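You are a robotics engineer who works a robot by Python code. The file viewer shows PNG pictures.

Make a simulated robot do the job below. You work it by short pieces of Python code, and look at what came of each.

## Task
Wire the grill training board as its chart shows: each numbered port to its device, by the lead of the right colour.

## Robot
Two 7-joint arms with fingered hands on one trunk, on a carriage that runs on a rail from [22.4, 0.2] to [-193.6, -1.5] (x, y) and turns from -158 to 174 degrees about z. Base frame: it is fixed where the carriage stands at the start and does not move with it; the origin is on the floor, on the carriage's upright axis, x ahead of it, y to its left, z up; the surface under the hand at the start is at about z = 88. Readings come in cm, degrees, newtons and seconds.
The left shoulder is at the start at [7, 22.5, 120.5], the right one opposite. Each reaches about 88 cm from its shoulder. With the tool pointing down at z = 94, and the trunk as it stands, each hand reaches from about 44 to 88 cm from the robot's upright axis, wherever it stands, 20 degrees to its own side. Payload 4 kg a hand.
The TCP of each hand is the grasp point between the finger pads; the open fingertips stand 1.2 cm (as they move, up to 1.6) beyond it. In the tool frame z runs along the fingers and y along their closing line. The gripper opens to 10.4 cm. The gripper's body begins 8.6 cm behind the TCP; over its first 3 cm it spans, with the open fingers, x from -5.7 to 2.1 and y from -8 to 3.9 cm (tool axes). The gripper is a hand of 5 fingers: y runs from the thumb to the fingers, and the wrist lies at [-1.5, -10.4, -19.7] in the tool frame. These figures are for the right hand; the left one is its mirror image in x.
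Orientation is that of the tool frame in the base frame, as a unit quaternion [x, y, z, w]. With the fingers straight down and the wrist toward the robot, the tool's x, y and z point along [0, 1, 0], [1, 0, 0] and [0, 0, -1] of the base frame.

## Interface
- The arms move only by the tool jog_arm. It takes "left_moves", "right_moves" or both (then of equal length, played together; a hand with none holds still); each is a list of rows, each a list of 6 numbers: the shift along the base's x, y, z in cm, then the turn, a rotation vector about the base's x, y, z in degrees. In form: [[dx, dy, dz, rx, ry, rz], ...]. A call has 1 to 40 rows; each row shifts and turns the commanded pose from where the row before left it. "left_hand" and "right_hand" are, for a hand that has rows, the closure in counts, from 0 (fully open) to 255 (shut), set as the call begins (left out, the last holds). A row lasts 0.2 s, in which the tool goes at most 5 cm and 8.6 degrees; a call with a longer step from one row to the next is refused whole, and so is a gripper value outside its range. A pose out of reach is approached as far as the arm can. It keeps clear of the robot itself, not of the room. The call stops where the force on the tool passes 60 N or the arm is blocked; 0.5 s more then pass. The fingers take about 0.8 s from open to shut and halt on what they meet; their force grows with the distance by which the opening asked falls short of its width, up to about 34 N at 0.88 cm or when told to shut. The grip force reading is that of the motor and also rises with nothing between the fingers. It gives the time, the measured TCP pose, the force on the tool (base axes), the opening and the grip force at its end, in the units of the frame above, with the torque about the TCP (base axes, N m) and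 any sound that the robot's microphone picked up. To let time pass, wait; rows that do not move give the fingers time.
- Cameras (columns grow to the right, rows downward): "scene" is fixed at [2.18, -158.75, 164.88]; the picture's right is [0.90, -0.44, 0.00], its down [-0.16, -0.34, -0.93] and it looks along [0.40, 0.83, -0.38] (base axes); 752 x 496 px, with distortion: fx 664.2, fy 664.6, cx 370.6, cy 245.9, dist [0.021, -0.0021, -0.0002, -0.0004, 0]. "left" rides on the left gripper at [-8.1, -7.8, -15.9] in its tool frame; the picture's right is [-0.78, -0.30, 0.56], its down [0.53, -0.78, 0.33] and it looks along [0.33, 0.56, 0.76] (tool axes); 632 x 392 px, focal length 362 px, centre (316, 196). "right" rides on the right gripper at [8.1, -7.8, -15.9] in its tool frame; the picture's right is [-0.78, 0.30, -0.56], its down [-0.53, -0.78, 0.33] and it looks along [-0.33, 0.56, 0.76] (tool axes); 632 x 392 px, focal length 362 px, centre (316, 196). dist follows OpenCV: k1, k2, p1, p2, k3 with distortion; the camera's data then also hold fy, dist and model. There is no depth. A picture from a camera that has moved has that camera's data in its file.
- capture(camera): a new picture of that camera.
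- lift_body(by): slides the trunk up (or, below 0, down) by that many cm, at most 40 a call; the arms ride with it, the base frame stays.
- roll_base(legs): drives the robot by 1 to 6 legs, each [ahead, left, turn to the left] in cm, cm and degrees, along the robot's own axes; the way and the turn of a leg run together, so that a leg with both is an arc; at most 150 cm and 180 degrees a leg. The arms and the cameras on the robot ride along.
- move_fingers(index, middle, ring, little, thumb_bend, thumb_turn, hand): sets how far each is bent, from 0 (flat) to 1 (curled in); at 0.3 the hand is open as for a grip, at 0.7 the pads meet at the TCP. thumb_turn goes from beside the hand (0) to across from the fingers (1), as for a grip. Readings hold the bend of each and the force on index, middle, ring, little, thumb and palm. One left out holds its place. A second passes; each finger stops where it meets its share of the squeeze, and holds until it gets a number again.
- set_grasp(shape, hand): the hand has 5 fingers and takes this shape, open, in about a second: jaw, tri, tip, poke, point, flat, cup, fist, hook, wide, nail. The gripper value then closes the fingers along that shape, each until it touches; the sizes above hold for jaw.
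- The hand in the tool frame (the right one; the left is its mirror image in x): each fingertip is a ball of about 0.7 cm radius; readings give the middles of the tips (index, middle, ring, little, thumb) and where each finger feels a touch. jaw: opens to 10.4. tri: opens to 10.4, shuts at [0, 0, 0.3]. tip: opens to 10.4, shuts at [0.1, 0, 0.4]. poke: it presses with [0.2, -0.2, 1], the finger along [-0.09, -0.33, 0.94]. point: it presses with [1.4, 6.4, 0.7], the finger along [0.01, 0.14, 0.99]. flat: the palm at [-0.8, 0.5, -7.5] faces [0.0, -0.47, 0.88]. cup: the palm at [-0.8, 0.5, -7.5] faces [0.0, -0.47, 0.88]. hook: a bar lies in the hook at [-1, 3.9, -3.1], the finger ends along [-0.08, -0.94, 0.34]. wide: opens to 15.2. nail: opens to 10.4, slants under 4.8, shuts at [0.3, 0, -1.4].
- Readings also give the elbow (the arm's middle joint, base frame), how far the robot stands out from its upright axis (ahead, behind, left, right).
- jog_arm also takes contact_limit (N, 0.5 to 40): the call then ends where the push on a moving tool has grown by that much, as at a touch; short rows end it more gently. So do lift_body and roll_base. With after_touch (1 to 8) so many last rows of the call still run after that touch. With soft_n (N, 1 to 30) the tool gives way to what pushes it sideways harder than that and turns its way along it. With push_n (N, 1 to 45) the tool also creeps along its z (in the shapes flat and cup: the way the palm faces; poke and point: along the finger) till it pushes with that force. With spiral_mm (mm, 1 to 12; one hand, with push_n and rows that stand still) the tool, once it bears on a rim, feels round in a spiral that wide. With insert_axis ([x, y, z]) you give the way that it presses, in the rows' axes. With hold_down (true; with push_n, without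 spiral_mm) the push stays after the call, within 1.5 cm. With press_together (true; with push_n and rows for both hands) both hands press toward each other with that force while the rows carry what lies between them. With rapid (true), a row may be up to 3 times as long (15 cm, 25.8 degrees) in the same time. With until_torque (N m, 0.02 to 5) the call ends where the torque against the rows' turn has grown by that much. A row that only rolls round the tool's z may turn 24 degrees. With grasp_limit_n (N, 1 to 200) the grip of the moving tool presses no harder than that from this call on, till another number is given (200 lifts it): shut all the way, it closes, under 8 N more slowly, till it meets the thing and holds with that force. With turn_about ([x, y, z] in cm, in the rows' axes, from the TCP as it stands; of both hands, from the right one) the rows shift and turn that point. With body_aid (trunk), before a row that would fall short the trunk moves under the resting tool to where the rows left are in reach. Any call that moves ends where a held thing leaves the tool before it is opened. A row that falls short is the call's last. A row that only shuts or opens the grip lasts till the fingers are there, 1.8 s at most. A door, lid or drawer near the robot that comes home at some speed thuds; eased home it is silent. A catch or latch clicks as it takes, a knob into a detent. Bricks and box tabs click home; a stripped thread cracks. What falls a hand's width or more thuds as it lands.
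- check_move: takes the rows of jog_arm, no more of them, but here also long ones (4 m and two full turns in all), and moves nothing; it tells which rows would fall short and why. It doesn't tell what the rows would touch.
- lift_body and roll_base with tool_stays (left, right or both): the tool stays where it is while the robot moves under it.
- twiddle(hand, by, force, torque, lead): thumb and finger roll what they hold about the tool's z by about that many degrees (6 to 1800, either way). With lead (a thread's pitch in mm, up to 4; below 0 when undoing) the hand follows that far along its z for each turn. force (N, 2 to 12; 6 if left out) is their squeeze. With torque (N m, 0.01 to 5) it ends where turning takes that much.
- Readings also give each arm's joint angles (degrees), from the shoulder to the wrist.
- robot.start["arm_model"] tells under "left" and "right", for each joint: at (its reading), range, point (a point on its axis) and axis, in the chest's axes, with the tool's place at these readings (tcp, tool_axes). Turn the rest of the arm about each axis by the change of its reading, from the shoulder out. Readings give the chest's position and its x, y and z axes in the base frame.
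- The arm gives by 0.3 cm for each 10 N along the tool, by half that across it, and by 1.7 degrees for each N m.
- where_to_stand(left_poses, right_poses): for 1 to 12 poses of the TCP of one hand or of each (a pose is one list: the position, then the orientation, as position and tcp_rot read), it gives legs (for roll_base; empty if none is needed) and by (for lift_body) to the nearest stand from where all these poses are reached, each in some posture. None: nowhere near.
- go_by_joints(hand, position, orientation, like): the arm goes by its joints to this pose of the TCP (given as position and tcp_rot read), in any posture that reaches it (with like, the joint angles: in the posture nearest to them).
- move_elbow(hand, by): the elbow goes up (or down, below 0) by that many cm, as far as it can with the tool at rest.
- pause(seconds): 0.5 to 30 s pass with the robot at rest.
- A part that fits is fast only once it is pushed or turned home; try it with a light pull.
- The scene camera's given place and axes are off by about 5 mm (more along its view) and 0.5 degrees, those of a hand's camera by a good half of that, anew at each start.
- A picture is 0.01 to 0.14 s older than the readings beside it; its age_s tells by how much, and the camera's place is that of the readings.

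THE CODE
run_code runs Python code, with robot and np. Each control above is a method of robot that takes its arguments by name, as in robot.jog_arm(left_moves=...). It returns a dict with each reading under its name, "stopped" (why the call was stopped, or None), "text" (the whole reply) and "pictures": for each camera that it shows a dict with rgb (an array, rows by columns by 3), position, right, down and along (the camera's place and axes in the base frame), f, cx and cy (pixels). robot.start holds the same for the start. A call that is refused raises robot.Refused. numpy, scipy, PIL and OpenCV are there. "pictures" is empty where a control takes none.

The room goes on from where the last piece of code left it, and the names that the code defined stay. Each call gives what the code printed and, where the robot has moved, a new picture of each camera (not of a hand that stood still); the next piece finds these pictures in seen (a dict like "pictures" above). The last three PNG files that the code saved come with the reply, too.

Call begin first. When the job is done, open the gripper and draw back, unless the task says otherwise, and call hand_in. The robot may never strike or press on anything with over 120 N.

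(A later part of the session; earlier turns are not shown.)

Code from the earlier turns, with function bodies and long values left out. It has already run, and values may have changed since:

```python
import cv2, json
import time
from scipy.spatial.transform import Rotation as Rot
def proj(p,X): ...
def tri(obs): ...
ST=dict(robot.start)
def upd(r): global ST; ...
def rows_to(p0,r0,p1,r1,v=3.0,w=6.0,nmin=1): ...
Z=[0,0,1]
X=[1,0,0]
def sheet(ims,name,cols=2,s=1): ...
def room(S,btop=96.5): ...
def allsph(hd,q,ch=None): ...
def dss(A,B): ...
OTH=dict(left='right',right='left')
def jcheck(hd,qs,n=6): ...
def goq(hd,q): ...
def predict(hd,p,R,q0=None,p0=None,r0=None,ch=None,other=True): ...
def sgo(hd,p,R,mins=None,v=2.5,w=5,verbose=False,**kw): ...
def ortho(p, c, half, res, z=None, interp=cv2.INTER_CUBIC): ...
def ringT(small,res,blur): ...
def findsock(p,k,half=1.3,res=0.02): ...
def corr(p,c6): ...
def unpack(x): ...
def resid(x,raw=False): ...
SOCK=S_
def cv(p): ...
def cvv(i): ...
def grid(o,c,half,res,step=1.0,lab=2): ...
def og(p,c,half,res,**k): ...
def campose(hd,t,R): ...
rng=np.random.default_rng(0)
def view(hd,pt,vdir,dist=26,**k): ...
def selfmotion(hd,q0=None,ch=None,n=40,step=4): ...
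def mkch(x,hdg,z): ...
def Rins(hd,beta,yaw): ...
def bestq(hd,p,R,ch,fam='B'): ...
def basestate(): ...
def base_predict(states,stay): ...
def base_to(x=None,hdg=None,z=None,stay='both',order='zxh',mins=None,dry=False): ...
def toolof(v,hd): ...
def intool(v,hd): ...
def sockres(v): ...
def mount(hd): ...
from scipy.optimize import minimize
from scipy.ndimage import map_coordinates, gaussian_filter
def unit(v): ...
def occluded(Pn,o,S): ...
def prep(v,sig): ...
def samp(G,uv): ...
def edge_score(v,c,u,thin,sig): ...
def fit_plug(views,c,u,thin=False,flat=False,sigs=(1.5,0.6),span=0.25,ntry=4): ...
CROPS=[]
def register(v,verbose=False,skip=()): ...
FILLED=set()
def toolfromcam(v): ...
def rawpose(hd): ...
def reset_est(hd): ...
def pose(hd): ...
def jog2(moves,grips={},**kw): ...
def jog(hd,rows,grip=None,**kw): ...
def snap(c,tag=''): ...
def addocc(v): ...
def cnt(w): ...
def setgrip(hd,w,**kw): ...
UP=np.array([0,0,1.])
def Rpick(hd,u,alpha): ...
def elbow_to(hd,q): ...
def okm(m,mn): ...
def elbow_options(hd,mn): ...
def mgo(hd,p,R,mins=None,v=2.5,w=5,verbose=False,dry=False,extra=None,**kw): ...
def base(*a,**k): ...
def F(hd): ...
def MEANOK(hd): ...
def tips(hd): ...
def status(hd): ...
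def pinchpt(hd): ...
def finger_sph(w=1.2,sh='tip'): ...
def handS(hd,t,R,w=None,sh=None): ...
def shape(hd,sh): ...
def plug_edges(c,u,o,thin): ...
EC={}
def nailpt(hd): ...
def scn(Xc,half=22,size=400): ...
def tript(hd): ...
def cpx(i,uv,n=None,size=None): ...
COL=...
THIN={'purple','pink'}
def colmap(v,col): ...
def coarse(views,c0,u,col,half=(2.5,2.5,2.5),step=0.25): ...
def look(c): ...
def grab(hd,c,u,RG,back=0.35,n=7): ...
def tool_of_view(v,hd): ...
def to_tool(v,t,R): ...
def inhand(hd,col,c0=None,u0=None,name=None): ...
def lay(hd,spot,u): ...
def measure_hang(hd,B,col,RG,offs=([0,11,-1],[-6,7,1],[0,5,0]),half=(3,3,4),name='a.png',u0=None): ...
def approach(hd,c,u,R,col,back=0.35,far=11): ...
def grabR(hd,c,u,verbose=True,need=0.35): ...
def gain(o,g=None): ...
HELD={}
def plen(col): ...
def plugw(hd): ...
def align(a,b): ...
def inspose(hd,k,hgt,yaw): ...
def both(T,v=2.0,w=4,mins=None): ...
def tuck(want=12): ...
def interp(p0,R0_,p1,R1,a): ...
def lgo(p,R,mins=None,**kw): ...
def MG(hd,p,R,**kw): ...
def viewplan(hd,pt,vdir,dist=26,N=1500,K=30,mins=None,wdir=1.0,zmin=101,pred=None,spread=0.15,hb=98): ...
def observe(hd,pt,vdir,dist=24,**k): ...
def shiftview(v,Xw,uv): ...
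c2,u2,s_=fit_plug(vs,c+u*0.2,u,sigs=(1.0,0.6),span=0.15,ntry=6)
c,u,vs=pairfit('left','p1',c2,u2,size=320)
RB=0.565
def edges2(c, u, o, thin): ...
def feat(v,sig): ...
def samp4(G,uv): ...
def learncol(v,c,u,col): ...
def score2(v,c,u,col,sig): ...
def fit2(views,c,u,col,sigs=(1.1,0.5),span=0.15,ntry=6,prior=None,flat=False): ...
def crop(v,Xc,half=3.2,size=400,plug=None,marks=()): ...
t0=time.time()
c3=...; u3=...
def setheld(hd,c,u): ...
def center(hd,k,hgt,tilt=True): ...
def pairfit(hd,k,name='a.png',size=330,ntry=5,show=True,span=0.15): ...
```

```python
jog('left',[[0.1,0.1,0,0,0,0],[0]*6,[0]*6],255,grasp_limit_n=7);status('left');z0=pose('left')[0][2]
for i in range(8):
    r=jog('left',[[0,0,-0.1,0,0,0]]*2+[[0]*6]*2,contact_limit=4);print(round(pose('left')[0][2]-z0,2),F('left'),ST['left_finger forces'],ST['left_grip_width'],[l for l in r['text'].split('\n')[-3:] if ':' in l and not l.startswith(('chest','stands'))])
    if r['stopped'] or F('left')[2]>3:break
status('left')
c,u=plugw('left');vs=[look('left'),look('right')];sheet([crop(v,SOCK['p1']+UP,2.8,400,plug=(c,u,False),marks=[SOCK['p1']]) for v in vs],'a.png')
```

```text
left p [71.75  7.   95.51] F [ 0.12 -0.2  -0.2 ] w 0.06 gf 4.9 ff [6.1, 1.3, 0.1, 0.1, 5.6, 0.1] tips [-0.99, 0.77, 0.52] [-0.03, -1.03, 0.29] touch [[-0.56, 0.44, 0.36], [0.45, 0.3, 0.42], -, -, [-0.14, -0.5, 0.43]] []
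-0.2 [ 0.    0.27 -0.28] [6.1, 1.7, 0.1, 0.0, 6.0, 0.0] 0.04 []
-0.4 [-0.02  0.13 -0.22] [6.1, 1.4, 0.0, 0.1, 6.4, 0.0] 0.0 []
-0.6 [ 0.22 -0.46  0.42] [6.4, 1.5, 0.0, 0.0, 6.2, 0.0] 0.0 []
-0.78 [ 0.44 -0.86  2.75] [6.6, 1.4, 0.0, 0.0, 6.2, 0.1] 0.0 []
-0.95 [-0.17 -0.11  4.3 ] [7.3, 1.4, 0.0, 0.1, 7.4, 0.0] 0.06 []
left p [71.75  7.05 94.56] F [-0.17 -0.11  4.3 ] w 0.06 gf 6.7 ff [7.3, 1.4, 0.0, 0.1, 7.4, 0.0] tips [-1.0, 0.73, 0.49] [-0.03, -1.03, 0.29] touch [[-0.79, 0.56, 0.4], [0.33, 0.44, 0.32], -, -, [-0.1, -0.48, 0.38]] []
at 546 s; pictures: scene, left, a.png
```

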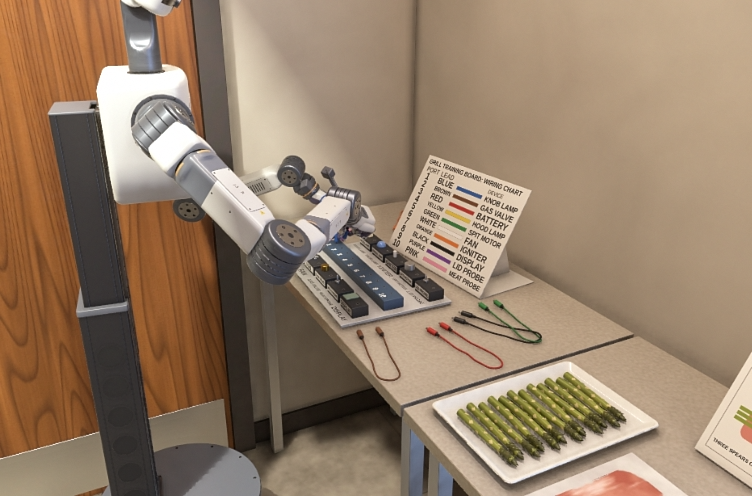

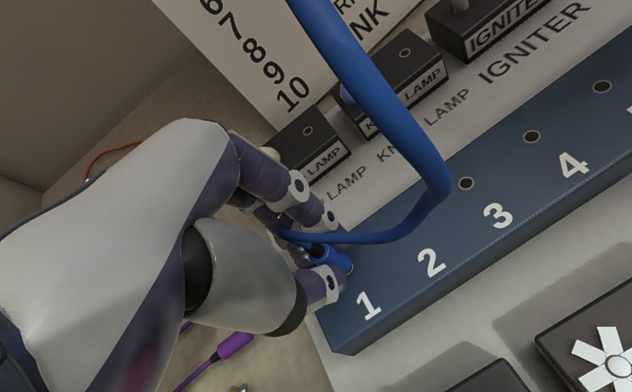

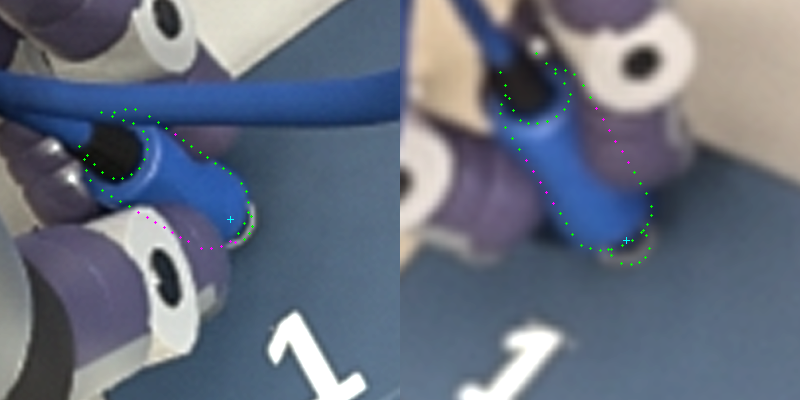

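```python
def extra(r): return [l for l in r['text'].split('\n') if not l.startswith(('left','right','clock','trunk','robot x','stands','chest'))]
for i in range(9):
    r=jog('left',[[0,0,-0.1,0,0,0]]+[[0]*6]*2);print(round(pose('left')[0][2]-z0,2),F('left'),ST['left_finger forces'],ST['left_grip_width'],ST['left_fingertips'][0],ST['left_fingertips'][4],extra(r))
    if r['stopped'] or F('left')[2]>13:break
status('left')
c,u=plugw('left');vs=[look('left'),look('right')];sheet([crop(v,SOCK['p1']+UP,2.8,400,plug=(SOCK['p1']+UP*1.3,-UP,False),marks=[SOCK['p1']]) for v in vs],'a.png')
```

```text
-1.04 [-0.01  0.    4.86] [7.2, 1.6, 0.1, 0.0, 7.9, 0.0] 0.07 [-1.0, 0.73, 0.49] [-0.03, -1.03, 0.29] []
-1.11 [-0.26  0.24  5.81] [7.4, 1.5, 0.0, 0.1, 8.1, 0.0] 0.07 [-1.0, 0.73, 0.49] [-0.03, -1.03, 0.29] []
-1.18 [0.25 0.12 7.01] [7.6, 1.4, 0.1, 0.1, 8.2, 0.0] 0.07 [-1.12, 0.62, 0.62] [-0.03, -1.03, 0.29] []
-1.23 [-0.55  0.01  7.25] [7.8, 1.3, 0.0, 0.1, 8.2, 0.0] 0.04 [-1.12, 0.62, 0.62] [-0.03, -1.03, 0.29] []
-1.31 [-0.44 -0.01  8.53] [7.7, 1.3, 0.0, 0.1, 8.6, 0.0] 0.04 [-1.12, 0.62, 0.62] [-0.03, -1.03, 0.29] []
-1.38 [-0.45  0.3   8.61] [8.1, 1.3, 0.0, 0.0, 8.4, 0.0] 0.05 [-1.12, 0.62, 0.62] [-0.03, -1.03, 0.29] []
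-1.44 [-0.62 -0.24 10.38] [8.1, 1.6, 0.0, 0.0, 8.7, 0.1] 0.05 [-1.12, 0.62, 0.62] [-0.03, -1.03, 0.29] []
-1.49 [-0.12 -0.2  10.8 ] [9.7, 3.4, 0.1, 0.1, 8.3, 0.1] 0.01 [-1.0, 0.79, 0.43] [-0.03, -1.03, 0.29] []
-1.54 [-0.44  0.17 11.77] [9.7, 3.5, 0.0, 0.0, 8.7, 0.0] 0.01 [-1.0, 0.79, 0.43] [-0.15, -1.01, 0.36] []
left p [71.76  7.01 93.97] F [-0.44  0.17 11.77] w 0.01 gf 7.3 ff [9.7, 3.5, 0.0, 0.0, 8.7, 0.0] tips [-1.0, 0.79, 0.43] [-0.15, -1.01, 0.36] touch [[-0.74, 0.52, 0.43], [0.41, 0.3, 0.56], -, -, [-0.16, -0.38, 0.26]] []
at 552 s; pictures: scene, left, a.png
```

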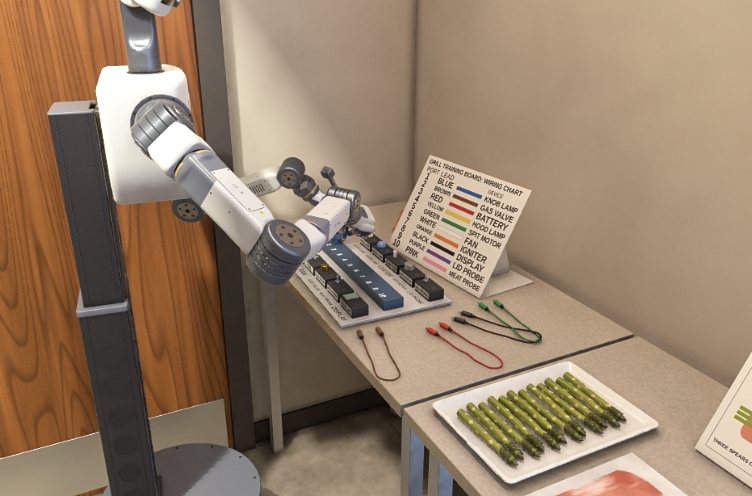

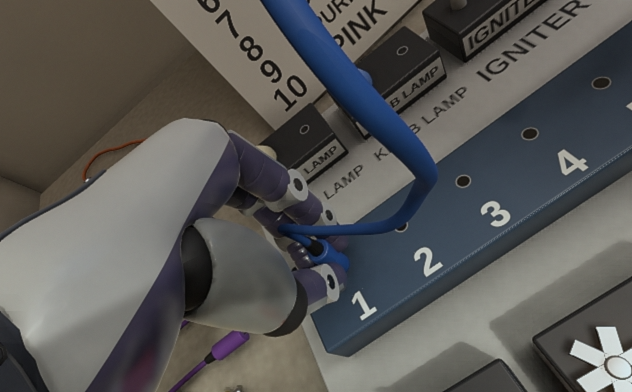

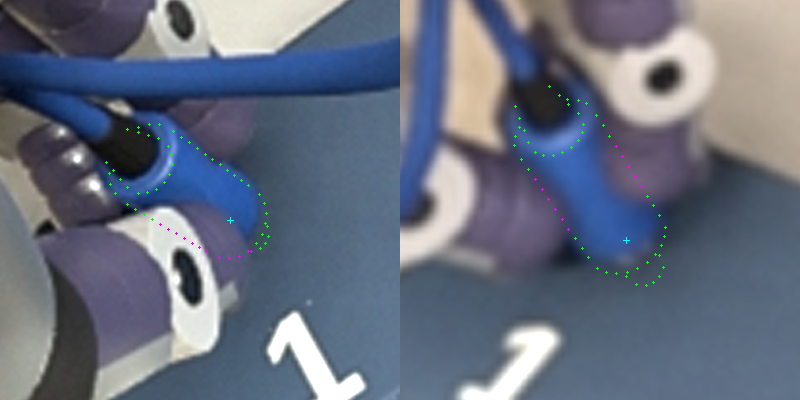

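```python
def gap(k,col,hds=('left','right'),name='a.png',size=400,g0=0.15):
    vs=[look(h_) for h_ in hds];vs=[v for v in vs if 10<proj(v,SOCK[k])[0]<622 and 10<proj(v,SOCK[k])[1]<382]
    for v in vs: v['occ']=v['occ'].copy();v['occ'][:,3]*=0.9;learncol(v,SOCK[k]+UP*(1.3+g0),-UP,col)
    gs=np.arange(-0.3,1.2,0.02);sc=np.array([[max(score2(v,SOCK[k]+[dx,dy,1.3+g],-UP,col,0.5) for dx,dy in((0,0),(.04,0),(-.04,0),(0,.04),(0,-.04))) for g in gs] for v in vs])
    g=gs[np.argmax(sc.sum(0))];print('gap',k,round(g,2),'per view',gs[sc.argmax(1)],sc.max(1).round())
    ims=[crop(v,SOCK[k]+UP,2.8,size,plug=(SOCK[k]+UP*(1.3+g),-UP,col in THIN),marks=[SOCK[k]]) for v in vs]
    if name: sheet(ims,name,cols=len(ims))
    return g,ims
gap('p1','blue')
jog('left',[[0]*6]*2,255,grasp_limit_n=10)
for i in range(7):
    r=jog('left',[[0,0,-0.1,0,0,0]]+[[0]*6]*2);print(round(pose('left')[0][2]-z0,2),F('left'),ST['left_finger forces'],ST['left_grip_width'],ST['left_fingertips'][0],ST['left_fingertips'][4],extra(r))
    if r['stopped'] or F('left')[2]>19 or extra(r):break
status('left');g,_=gap('p1','blue')
```

```text
gap p1 0.4 per view [0.42 0.34] [38. 42.]
-1.62 [-0.66 -0.16  9.12] [9.7, 1.9, 0.0, 0.0, 10.6, 0.0] 0.03 [-1.0, 0.79, 0.43] [0.04, -0.92, 0.39] ['heard: snap']
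left p [71.74  7.01 93.89] F [-0.66 -0.16  9.12] w 0.03 gf 10.3 ff [9.7, 1.9, 0.0, 0.0, 10.6, 0.0] tips [-1.0, 0.79, 0.43] [0.04, -0.92, 0.39] touch [[-0.8, 0.58, 0.37], [0.3, 0.31, 0.32], -, -, [-0.11, -0.39, 0.28]] ['heard: snap']
gap p1 0.22 per view [0.24 0.2 ] [37. 40.]
at 554 s; pictures: scene, a.png
```

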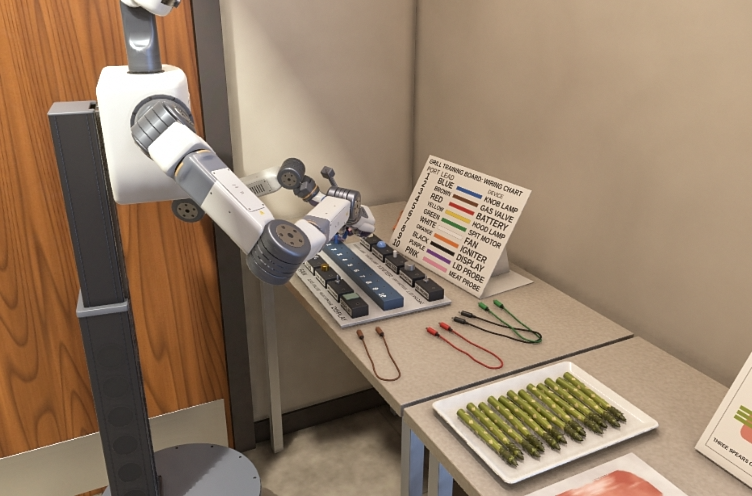

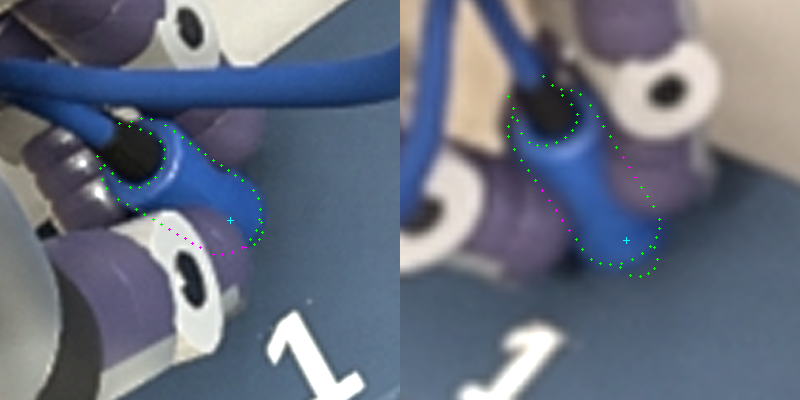

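```python
for i in range(5):
    r=jog('left',[[0,0,-0.1,0,0,0]]+[[0]*6]*2);print(round(pose('left')[0][2]-z0,2),F('left'),ST['left_finger forces'],extra(r))
    if r['stopped'] or F('left')[2]>15:break
g,im1=gap('p1','blue',name=None,size=330)
for i in range(12):
    r=jog('left',[[0,0,0.1,0,0,0]]+[[0]*6]*2);print(round(pose('left')[0][2]-z0,2),F('left'),ST['left_finger forces'],extra(r))
    if r['stopped'] or F('left')[2]<-2:break
g,im2=gap('p1','blue',name=None,size=330);sheet(im1+im2,'a.png',cols=4)
```

```text
-1.69 [-0.8  -0.62  8.94] [9.9, 1.7, 0.0, 0.0, 10.6, 0.1] []
-1.76 [-0.6   0.17 10.76] [9.7, 2.2, 0.0, 0.0, 10.9, 0.0] []
-1.81 [-1.52  0.03 12.33] [9.9, 1.9, 0.0, 0.0, 12.1, 0.1] []
-1.85 [-1.79  0.19 14.29] [10.2, 2.4, 0.1, 0.0, 11.9, 0.1] []
-1.92 [-2.   -0.16 15.04] [10.6, 3.3, 0.0, 0.0, 11.5, 0.0] []
gap p1 -0.02 per view [-0.1  -0.02] [37. 40.]
-1.81 [-3.52  0.2  14.37] [10.5, 3.7, 0.0, 0.0, 12.1, 0.0] []
-1.72 [-3.26  0.23 11.91] [10.3, 3.6, 0.0, 0.1, 11.6, 0.1] []
-1.64 [-2.66  0.12 10.96] [10.4, 3.7, 0.0, 0.0, 11.6, 0.0] []
-1.57 [-2.89  0.39  9.66] [10.4, 3.5, 0.0, 0.0, 11.1, 0.0] []
-1.52 [-2.85  0.25  8.17] [10.1, 3.3, 0.0, 0.0, 10.7, 0.1] []
-1.47 [-1.25 -1.02  4.93] [10.6, 3.4, 0.0, 0.1, 9.3, 0.0] []
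-1.44 [-0.57 -1.02  4.48] [10.5, 3.0, 0.1, 0.0, 9.2, 0.0] []
-1.4 [-0.46 -1.05  2.7 ] [10.5, 3.2, 0.0, 0.0, 9.0, 0.0] []
-1.37 [-0.69 -2.36  1.24] [10.3, 2.6, 0.0, 0.0, 8.7, 0.0] []
-1.35 [-1.7  -2.51 -0.68] [10.0, 1.8, 0.0, 0.0, 8.9, 0.1] []
-1.34 [-2.54 -2.02 -1.23] [9.6, 2.0, 0.0, 0.0, 8.9, 0.0] []
-1.32 [-1.06 -0.96 -2.57] [9.3, 2.6, 0.1, 0.0, 8.3, 0.1] []
gap p1 0.12 per view [0.1  0.12] [35. 40.]
at 566 s; pictures: scene, a.png
```

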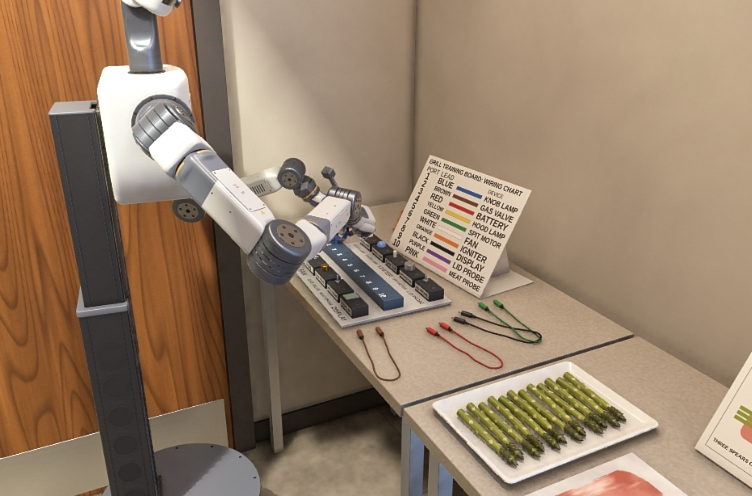

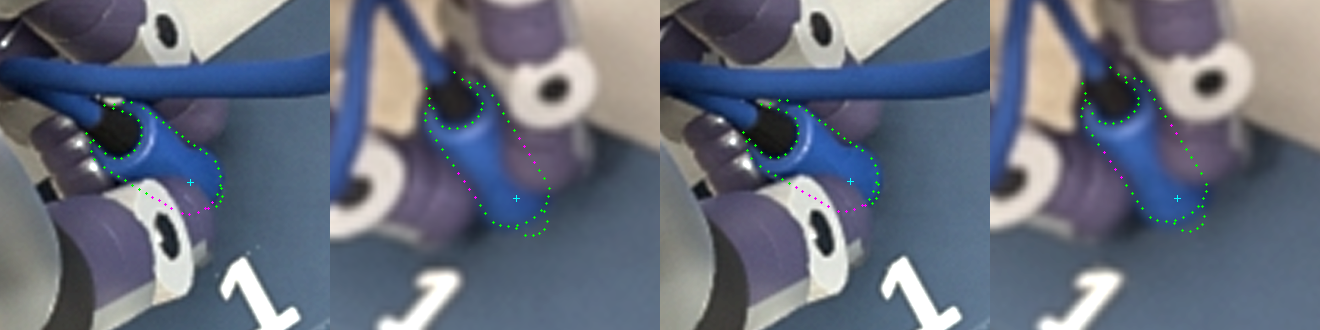

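```python
def press_to(hd,f,step=0.2,nmax=10,verbose=False):
    snd=[]
    for i in range(nmax):
        fz=F(hd)[2]
        if abs(fz-f)<1.0:break
        d=float(np.clip(-(f-fz)*0.07,-step,step));r=jog(hd,[[0,0,d,0,0,0]]+[[0]*6]*2);snd+=extra(r)
        if verbose:print('   ',round(d,2),F(hd),extra(r))
    return snd
def release(hd,k):
    s_=press_to(hd,0,0.3);setgrip(hd,2.4,grasp_limit_n=5);s_+=extra(jog(hd,[[0]*6]*2))
    t,R=pose(hd);side=unit(R.apply([-1 if hd=='right' else 1,0,0])*[1,1,0])
    r=jog(hd,[np.r_[side*0.25+UP*0.6,0,0,0]]*3+[np.r_[side*0.7+UP*0.7,0,0,0]]*4,contact_limit=5);s_+=extra(r)
    FILLED.add(k);HELD.pop(hd,None);status(hd);print('sounds',s_)
print(press_to('left',10,0.3,verbose=True))
release('left','p1');g,_=gap('p1','blue');status('right')
```

```text
-0.3 [-3.3  -0.82  1.26] []
    -0.3 [-2.51 -1.17  4.73] []
    -0.3 [-3.51 -2.07  8.13] []
    -0.13 [-3.52 -1.35 10.22] []
[]
left p [72.36 10.43 98.65] F [0.5 0.4 0. ] w 2.65 gf 0.0 ff [0.0, 0.0, 0.0, 0.1, 0.0, 0.0] tips [-0.96, 1.95, 0.43] [-0.03, -2.1, 0.31] touch None []
sounds []
gap p1 0.08 per view [0.08 0.08] [38. 51.]
right p [ 68.04  -9.05 102.01] F [-0.2 -0.4  0.7] w 0.41 gf 4.0 ff [1.0, 2.9, 0.0, 0.0, 3.3, 0.0] tips [0.87, 0.19, 0.3] [0.04, -1.27, 0.37] touch [[0.49, 0.16, -0.16], [-0.7, 0.52, 0.56], -, -, [-0.11, -0.64, 0.28]] []
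at 575 s; pictures: scene, left, a.png
```

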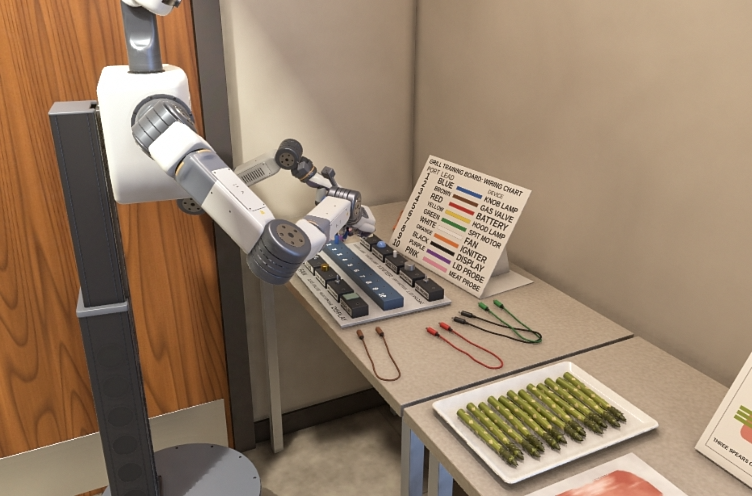

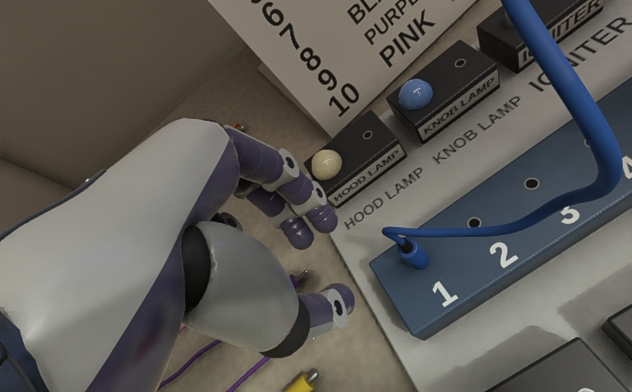

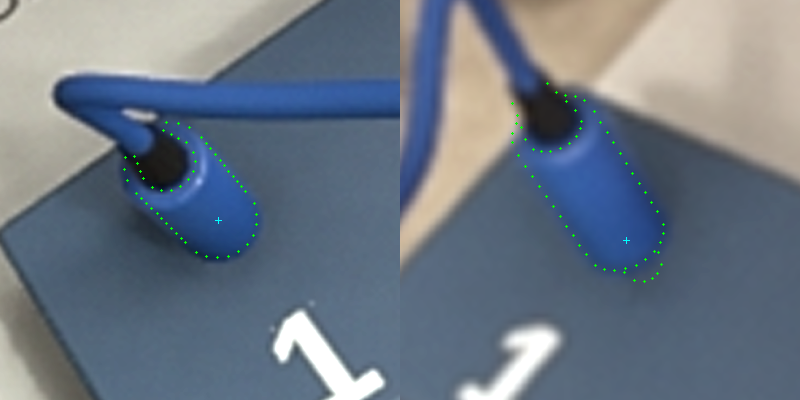

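```python
print(MG('left',[76,14,106],Rins('left',25,10),mins=dict(board=-2)))
p,R=inspose('right','knob',7,0);print(p,R.as_matrix());print(MG('right',p,R,v=1.5,w=3,verbose=True,mins=dict(board=0)))
p,R=inspose('right','knob',3,0);print(MG('right',p,R,v=1.5,w=3,verbose=True,mins=dict(board=-5)))
print(MG('left',[78,12,103],Rins('left',45,10),mins=dict(board=1),verbose=True))
status('right');upd(robot.pause(seconds=1))
d,u,s_=pairfit('right','knob',size=450,ntry=10,span=0.3);print(HELD['right']['c'],HELD['right']['u'])
```

```text
True
[ 82.69  -4.96 102.21] [[ 0.06  0.97 -0.25]
 [ 0.89  0.06  0.45]
 [ 0.45 -0.25 -0.86]]
right [ 61.86  15.44 -66.38  68.36  63.92 -60.07  46.26] {'wall': 46.5, 'back': 28.4, 'table': 11.3, 'board': 3.0, 'chart': 13.0, 'other': 15.3, 'err': 0.0}
True
right [ 58.57  13.98 -66.3   64.45  62.58 -56.45  43.31] {'wall': 46.5, 'back': 28.4, 'table': 7.5, 'board': -0.8, 'chart': 11.2, 'other': 16.6, 'err': 0.0}
True
left [ 15.65  10.9   11.73  98.47  51.96 -80.44   9.68] {'wall': 7.0, 'back': 33.5, 'table': 12.3, 'board': 4.1, 'chart': 18.7, 'other': 13.3, 'err': 0.0}
True
right p [82.69 -4.97 98.2 ] F [-0.2  0.  -1.2] w 0.3 gf 2.9 ff [0.7, 2.5, 0.0, 0.1, 2.7, 0.1] tips [0.85, 0.18, 0.37] [0.04, -1.27, 0.37] touch [[0.51, 0.19, -0.21], [-0.59, 0.45, 0.48], -, -, [-0.1, -0.6, 0.32]] []
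fit right knob u [-0.35  0.3  -0.89] [21, 34] reg [1, 8] tip-socket [-1.    0.68  3.38]
[-0.24 -0.15  0.94] [-0.15 -0.1   0.98]
at 584 s; pictures: scene, right, left, a.png
```

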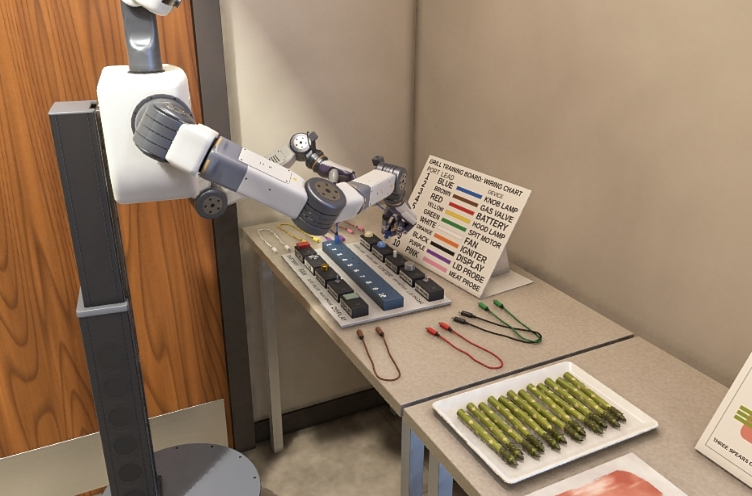

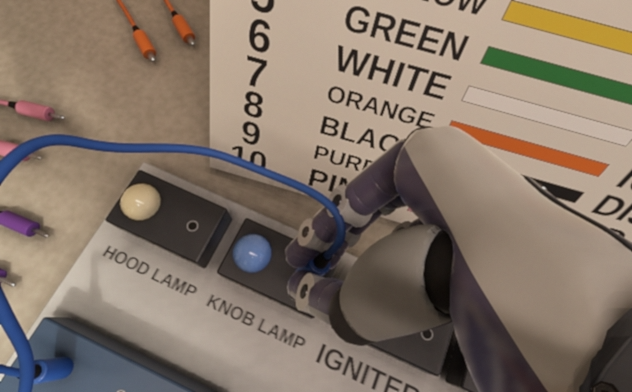

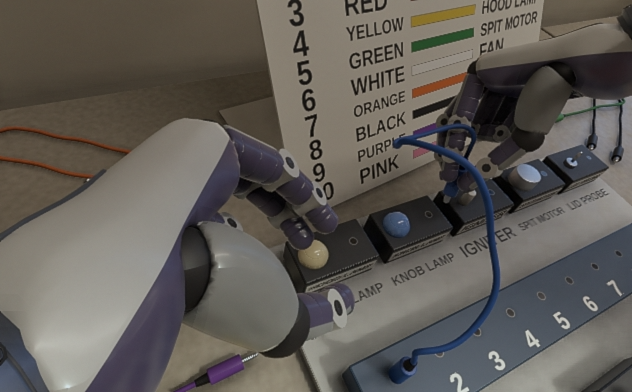

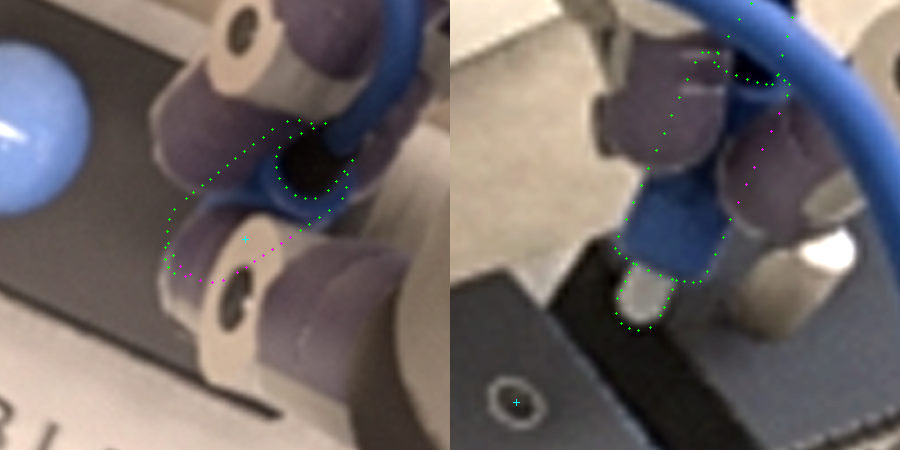

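```python
v1=HELD['right']['vs'][1];v0=HELD['right']['vs'][0];print(v1['position'])
print(MG('left',[85,11,103],Rins('left',50,35),mins=dict(board=1),verbose=True));upd(robot.pause(seconds=0.5))
v2=look('left');v2['occ'][:,3]*=0.9;print(v2['position'],v2.get('nreg'))
c,u=plugw('right');c3,u3,s_=fit2([v1,v2],c,u,'blue',span=0.25,ntry=10);print(c,u,c3,u3,s_)
sheet([crop(v,c3+u3*0.8,2.8,400,plug=(c3,u3,False),marks=[SOCK['knob']]) for v in (v0,v1,v2)],'a.png',cols=3);status('right')
```

```text
[ 71.24  18.7  119.3 ]
left [ 42.8   16.41   1.81  52.65  69.4  -88.35 -17.88] {'wall': 6.9, 'back': 23.8, 'table': 12.2, 'board': 3.9, 'chart': 10.0, 'other': 12.0, 'err': 0.0}
True
[ 82.53  21.23 118.78] 12
[82.3  -4.78 97.32] [-0.35  0.3  -0.89] [82.38 -4.94 97.17] [-0.29  0.22 -0.93] [34, 30]
right p [82.69 -4.97 98.2 ] F [-0.2   0.07 -0.07] w 0.3 gf 2.6 ff [0.7, 2.4, 0.0, 0.0, 2.7, 0.0] tips [0.85, 0.18, 0.37] [0.04, -1.27, 0.37] touch [[0.47, 0.18, -0.26], [-0.6, 0.58, 0.52], -, -, [-0.08, -0.59, 0.32]] []
at 587 s; pictures: scene, left, a.png
```

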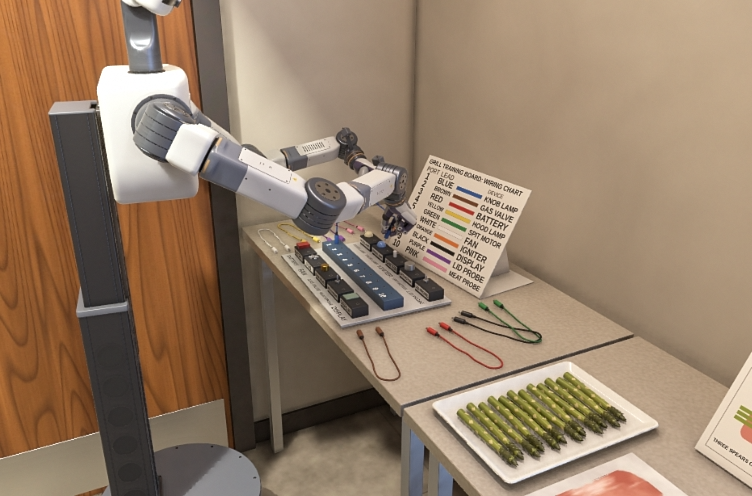

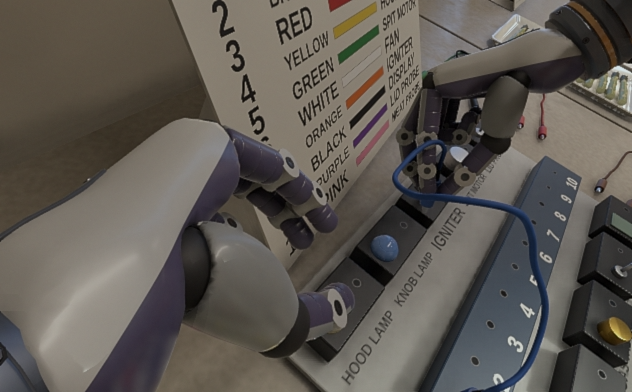

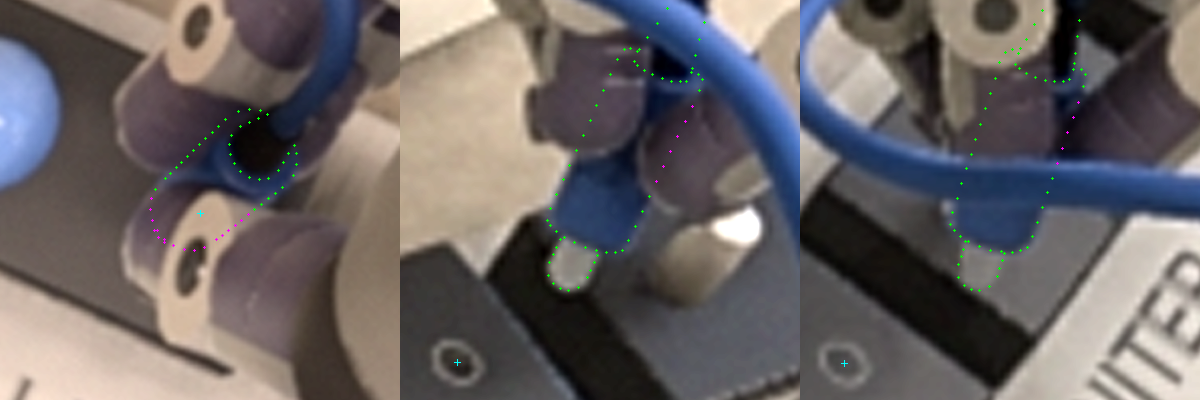

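```python
c3,u3,s_=fit2([v0,v1,v2],c3,u3,'blue',span=0.1,ntry=4);print(c3,u3,s_);setheld('right',c3,u3);print(HELD['right']['c'],HELD['right']['u'])
center('right','knob',3);jog('right',[[0]*6]*5,255,grasp_limit_n=5.5);status('right');center('right','knob',1.0);status('right')
def multifit(hd,k,poses,name='a.png',size=330,span=0.15,ntry=6):
    H=HELD[hd];th=H['col'] in THIN;c,u=plugw(hd);o=OTH[hd];vs=[look(hd),look(o)]
    for p,R in poses:
        if MG(o,p,R,mins=dict(board=1)): upd(robot.pause(seconds=0.5));vs.append(look(o))
    for v in vs: v['occ']=v['occ'].copy();v['occ'][:,3]*=0.9
    c,u,s_=fit2(vs,c,u,H['col'],ntry=ntry,span=span);d=c+u*plen(H['col'])-SOCK[k]
    print('fit',hd,k,'u',u,s_,'reg',[v.get('nreg') for v in vs],'tip-socket',d)
    ims=[crop(v,c+u*0.8,2.8,size,plug=(c,u,th),marks=[SOCK[k]]) for v in vs]
    if name: sheet(ims,name,cols=len(ims))
    setheld(hd,c,u);H['fitted']=True;H['vs']=vs;H['ims']=ims
    return d,u,s_
d,u,s_=multifit('right','knob',[([78,12,103],Rins('left',45,10))],size=400)
```

```text
[82.39 -4.94 97.18] [-0.3   0.22 -0.93] [19, 34, 30]
[-0.44 -0.04  0.96] [-0.24 -0.04  0.97]
right p [82.5  -4.56 98.24] F [-0.21  0.08 -0.01] w 0.28 gf 3.7 ff [0.9, 3.6, 0.1, 0.0, 4.0, 0.0] tips [0.78, 0.22, 0.33] [0.04, -1.27, 0.37] touch [[0.48, 0.23, -0.23], [-0.7, 0.49, 0.47], -, -, [-0.09, -0.57, 0.26]] []
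right p [82.52 -4.61 96.23] F [0.52 0.12 0.24] w 0.28 gf 3.5 ff [0.9, 3.4, 0.0, 0.0, 4.0, 0.0] tips [0.78, 0.22, 0.33] [0.04, -1.27, 0.37] touch [[0.46, 0.19, -0.16], [-0.6, 0.56, 0.52], -, -, [-0.16, -0.63, 0.31]] []
fit right knob u [-0.04  0.08 -1.  ] [25, 16, 30] reg [1, 11, 5] tip-socket [-0.14  0.36  1.09]
at 594 s; pictures: scene, right, left, a.png
```

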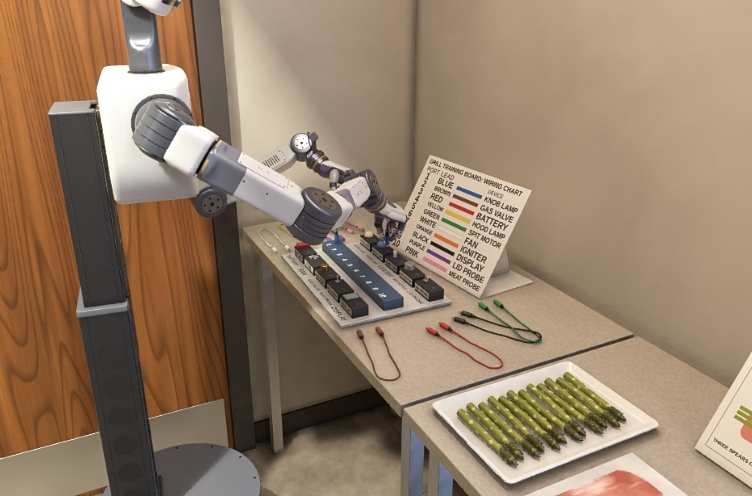

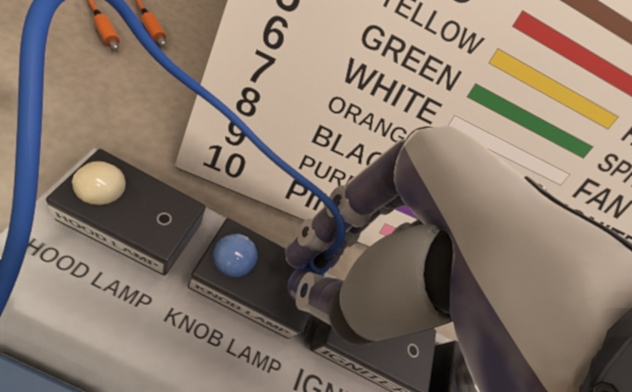

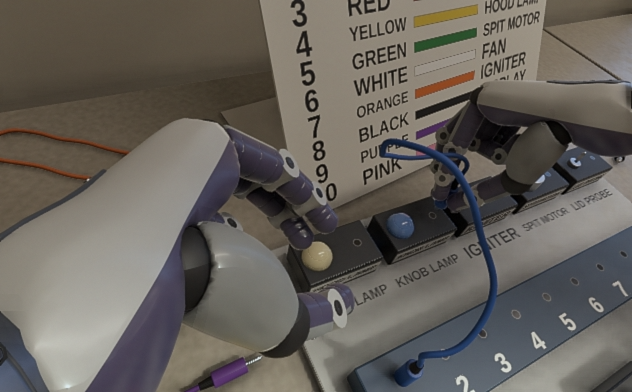

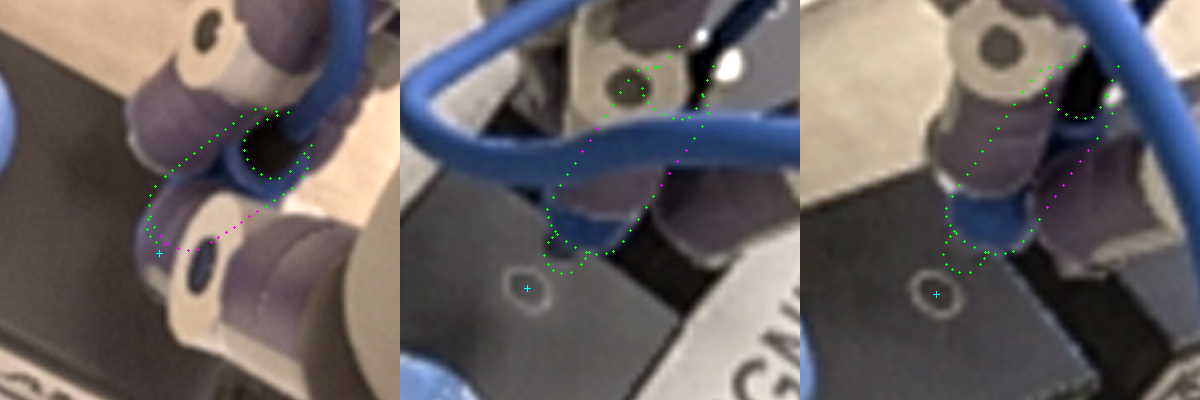

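```python
print('front',tri([cpx(-2,(188,222)),cpx(-1,(190,223))]),'rear',tri([cpx(-3,(266,160)),cpx(-1,(282,110))]),SOCK['knob'])
vs=HELD['right']['vs'];c,u=plugw('right')
ims=[crop(v,SOCK['knob']+UP*1.8,1.8,500,marks=[SOCK['knob'],SOCK['knob']+UP*1,SOCK['knob']+UP*1.95]) for v in vs[1:]]
ims=[np.clip(255*(im/255.)**0.7,0,255).astype(np.uint8) for im in ims];sheet(ims,'a.png')
```

```text
front (array([82.39, -4.59, 93.95]), [0.01, 0.01]) rear (array([82.33, -4.7 , 96.58]), [0.03, 0.03]) [82.52 -4.77 91.94]
at 594 s; pictures: a.png
```

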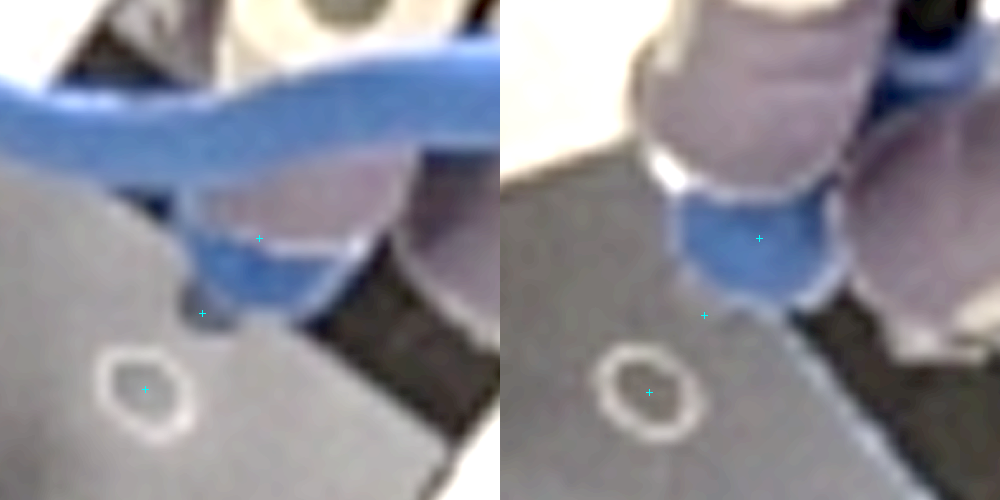

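```python
u=unit([0.0,0.05,-1]);setheld('right',SOCK['knob']+[-0.11,0.24,1.05]-u*2.25,u)
center('right','knob',0.3)
def descend(hd,k,fstop=3.5,n=8,step=0.15):
    for i in range(n):
        r=jog(hd,[[0,0,-step,0,0,0]]+[[0]*6]*2);c,u=plugw(hd);d=c+u*plen(HELD[hd]['col'])-SOCK[k]
        print('  ',round(d[2],2),F(hd),ST[hd+'_finger forces'][:2],ST[hd+'_finger forces'][4],ST[hd+'_grip_width'],extra(r))
        if r['stopped'] or F(hd)[2]>fstop or extra(r):break
    return d[2],extra(r)
descend('right','knob',3.0);status('right')
vs=[look('right'),look('left')];c,u=plugw('right');sheet([crop(v,SOCK['knob']+UP*1.2,2.5,400,plug=(c,u,False),marks=[SOCK['knob']]) for v in vs],'a.png')
```

```text
0.13 [ 0.22 -0.2   0.05] [0.9, 3.5] 3.9 0.28 []
   -0.02 [-0.21 -0.26  0.42] [0.9, 3.5] 4.0 0.28 []
   -0.18 [-0.75  0.3   0.88] [1.1, 3.3] 4.5 0.29 []
   -0.32 [-0.59 -0.34  1.65] [1.1, 3.5] 4.6 0.29 []
   -0.43 [-0.33  0.    2.59] [1.5, 3.9] 5.5 0.29 []
   -0.54 [ 0.27 -0.16  3.85] [1.4, 4.4] 5.6 0.24 []
right p [82.6  -4.65 94.64] F [ 0.27 -0.16  3.85] w 0.24 gf 4.6 ff [1.4, 4.4, 0.0, 0.1, 5.6, 0.1] tips [0.8, 0.16, 0.31] [-0.02, -1.21, 0.33] touch [[0.44, 0.21, -0.28], [-0.63, 0.51, 0.48], -, -, [-0.04, -0.52, 0.33]] []
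at 600 s; pictures: scene, right, a.png
```

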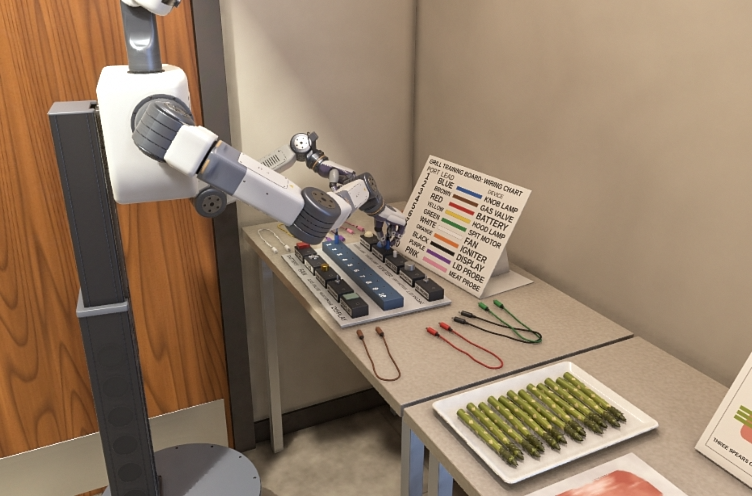

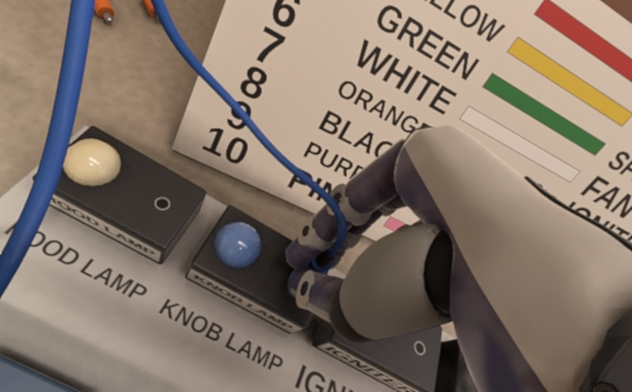

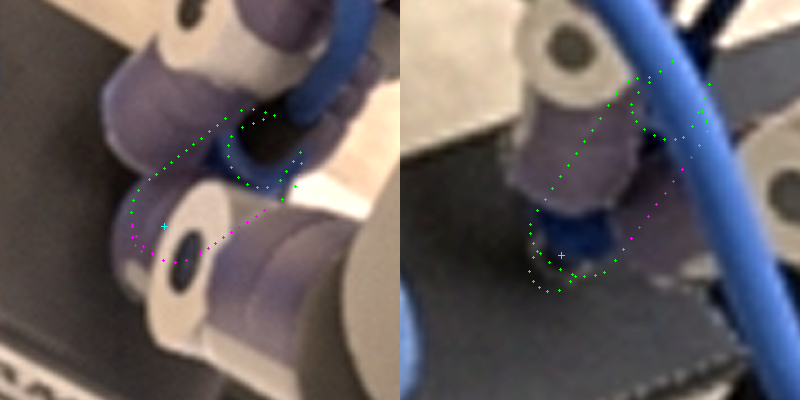

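```python
jog('right',[[0]*6]*3,255,grasp_limit_n=8);status('right')
dz,snd=descend('right','knob',15,n=10,step=0.15);status('right')
g,_=gap('knob','blue',g0=0.3)
```

```text
right p [82.6  -4.65 94.64] F [ 0.09 -0.15  3.81] w 0.06 gf 7.4 ff [2.6, 5.4, 0.1, 0.0, 8.0, 0.0] tips [0.84, 0.1, 0.33] [0.07, -1.1, 0.22] touch [[0.54, 0.12, -0.26], [-0.59, 0.52, 0.49], -, -, [0.01, -0.52, 0.28]] []
   -0.67 [-0.8  -0.37  5.38] [2.5, 6.3] 8.2 0.05 []
   -0.78 [-0.7  -0.68  6.53] [2.4, 6.9] 8.5 0.05 []
   -0.88 [-0.23 -0.51  7.53] [2.6, 7.0] 8.7 0.06 []
   -0.97 [-1.23 -0.45  8.27] [2.5, 6.3] 9.4 0.06 []
   -1.04 [-1.57 -1.43  9.97] [2.7, 7.4] 9.5 0.07 []
   -1.12 [-1.05 -1.41 11.47] [2.8, 7.9] 9.8 0.07 []
   -1.2 [-1.73 -1.24 11.45] [2.5, 7.3] 10.3 0.08 []
   -1.27 [-2.16 -1.25 11.95] [2.3, 7.6] 10.5 0.08 []
   -1.35 [-0.79 -0.95 11.76] [0.1, 7.9] 9.5 0.08 []
   -1.49 [-0.28  0.   10.99] [0.2, 8.1] 9.6 0.07 []
right p [82.63 -4.55 93.69] F [-0.28  0.   10.99] w 0.07 gf 8.3 ff [0.2, 8.1, 0.0, 0.0, 9.6, 0.0] tips [0.82, -0.01, 0.32] [0.31, -1.1, 0.23] touch [-, [-0.7, 0.41, 0.28], -, -, [0.15, -0.54, 0.28]] []
gap knob 0.5 per view [0.6 0.5] [19. 12.]
at 607 s; pictures: scene, right, a.png
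```

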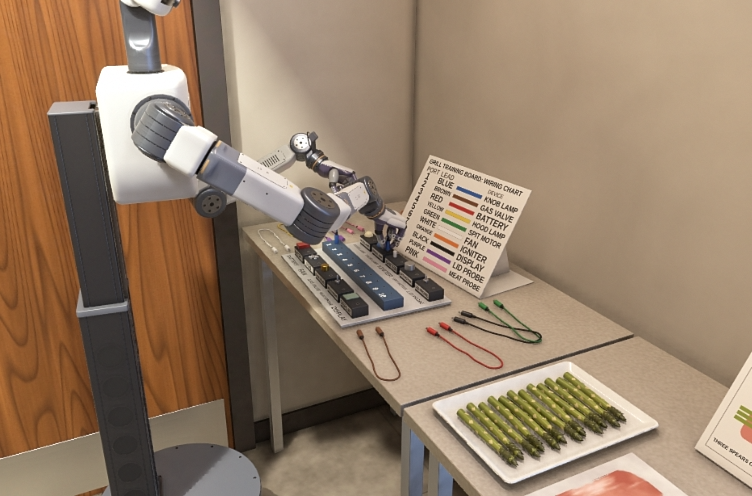

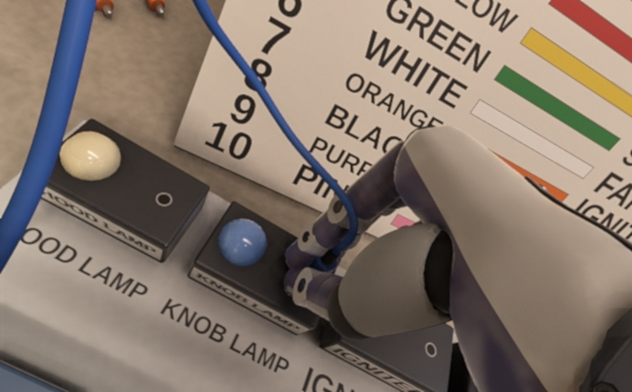

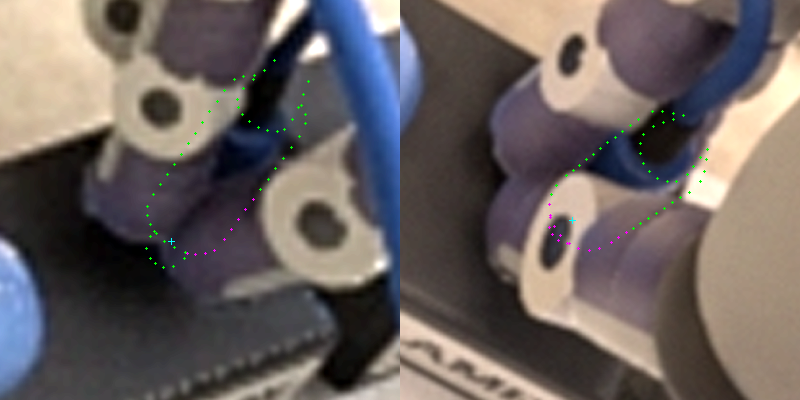

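```python
ims=[]
for f in (6,3,0):
    press_to('right',f,0.25);status('right');g,im=gap('knob','blue',g0=0.4,name=None,size=300);ims+=im
sheet(ims[0::2]+ims[1::2],'a.png',cols=3)
```

```text
right p [82.64 -4.54 94.08] F [-0.11 -0.61  6.88] w 0.06 gf 8.2 ff [0.1, 7.6, 0.0, 0.1, 9.1, 0.1] tips [0.82, -0.01, 0.32] [0.31, -1.1, 0.23] touch [-, [-0.73, 0.5, 0.44], -, -, [0.17, -0.59, 0.34]] []
gap knob 0.68 per view [0.64 0.68] [18. 17.]
right p [82.64 -4.53 94.26] F [ 0.25 -0.2   2.47] w 0.03 gf 7.8 ff [0.1, 7.1, 0.0, 0.0, 8.3, 0.0] tips [0.82, -0.01, 0.32] [0.31, -1.1, 0.23] touch [-, [-0.58, 0.56, 0.36], -, -, [0.07, -0.6, 0.31]] []
gap knob 0.7 per view [0.34 0.68] [18. 18.]
right p [82.63 -4.52 94.36] F [ 1.13 -0.15 -0.09] w 0.03 gf 8.2 ff [0.0, 7.8, 0.1, 0.0, 8.5, 0.0] tips [0.82, -0.01, 0.32] [0.31, -0.9, 0.34] touch [-, [-0.59, 0.46, 0.44], -, -, [0.14, -0.67, 0.27]] []
gap knob 0.52 per view [0.32 0.7 ] [21. 19.]
at 611 s; pictures: scene, a.png
```

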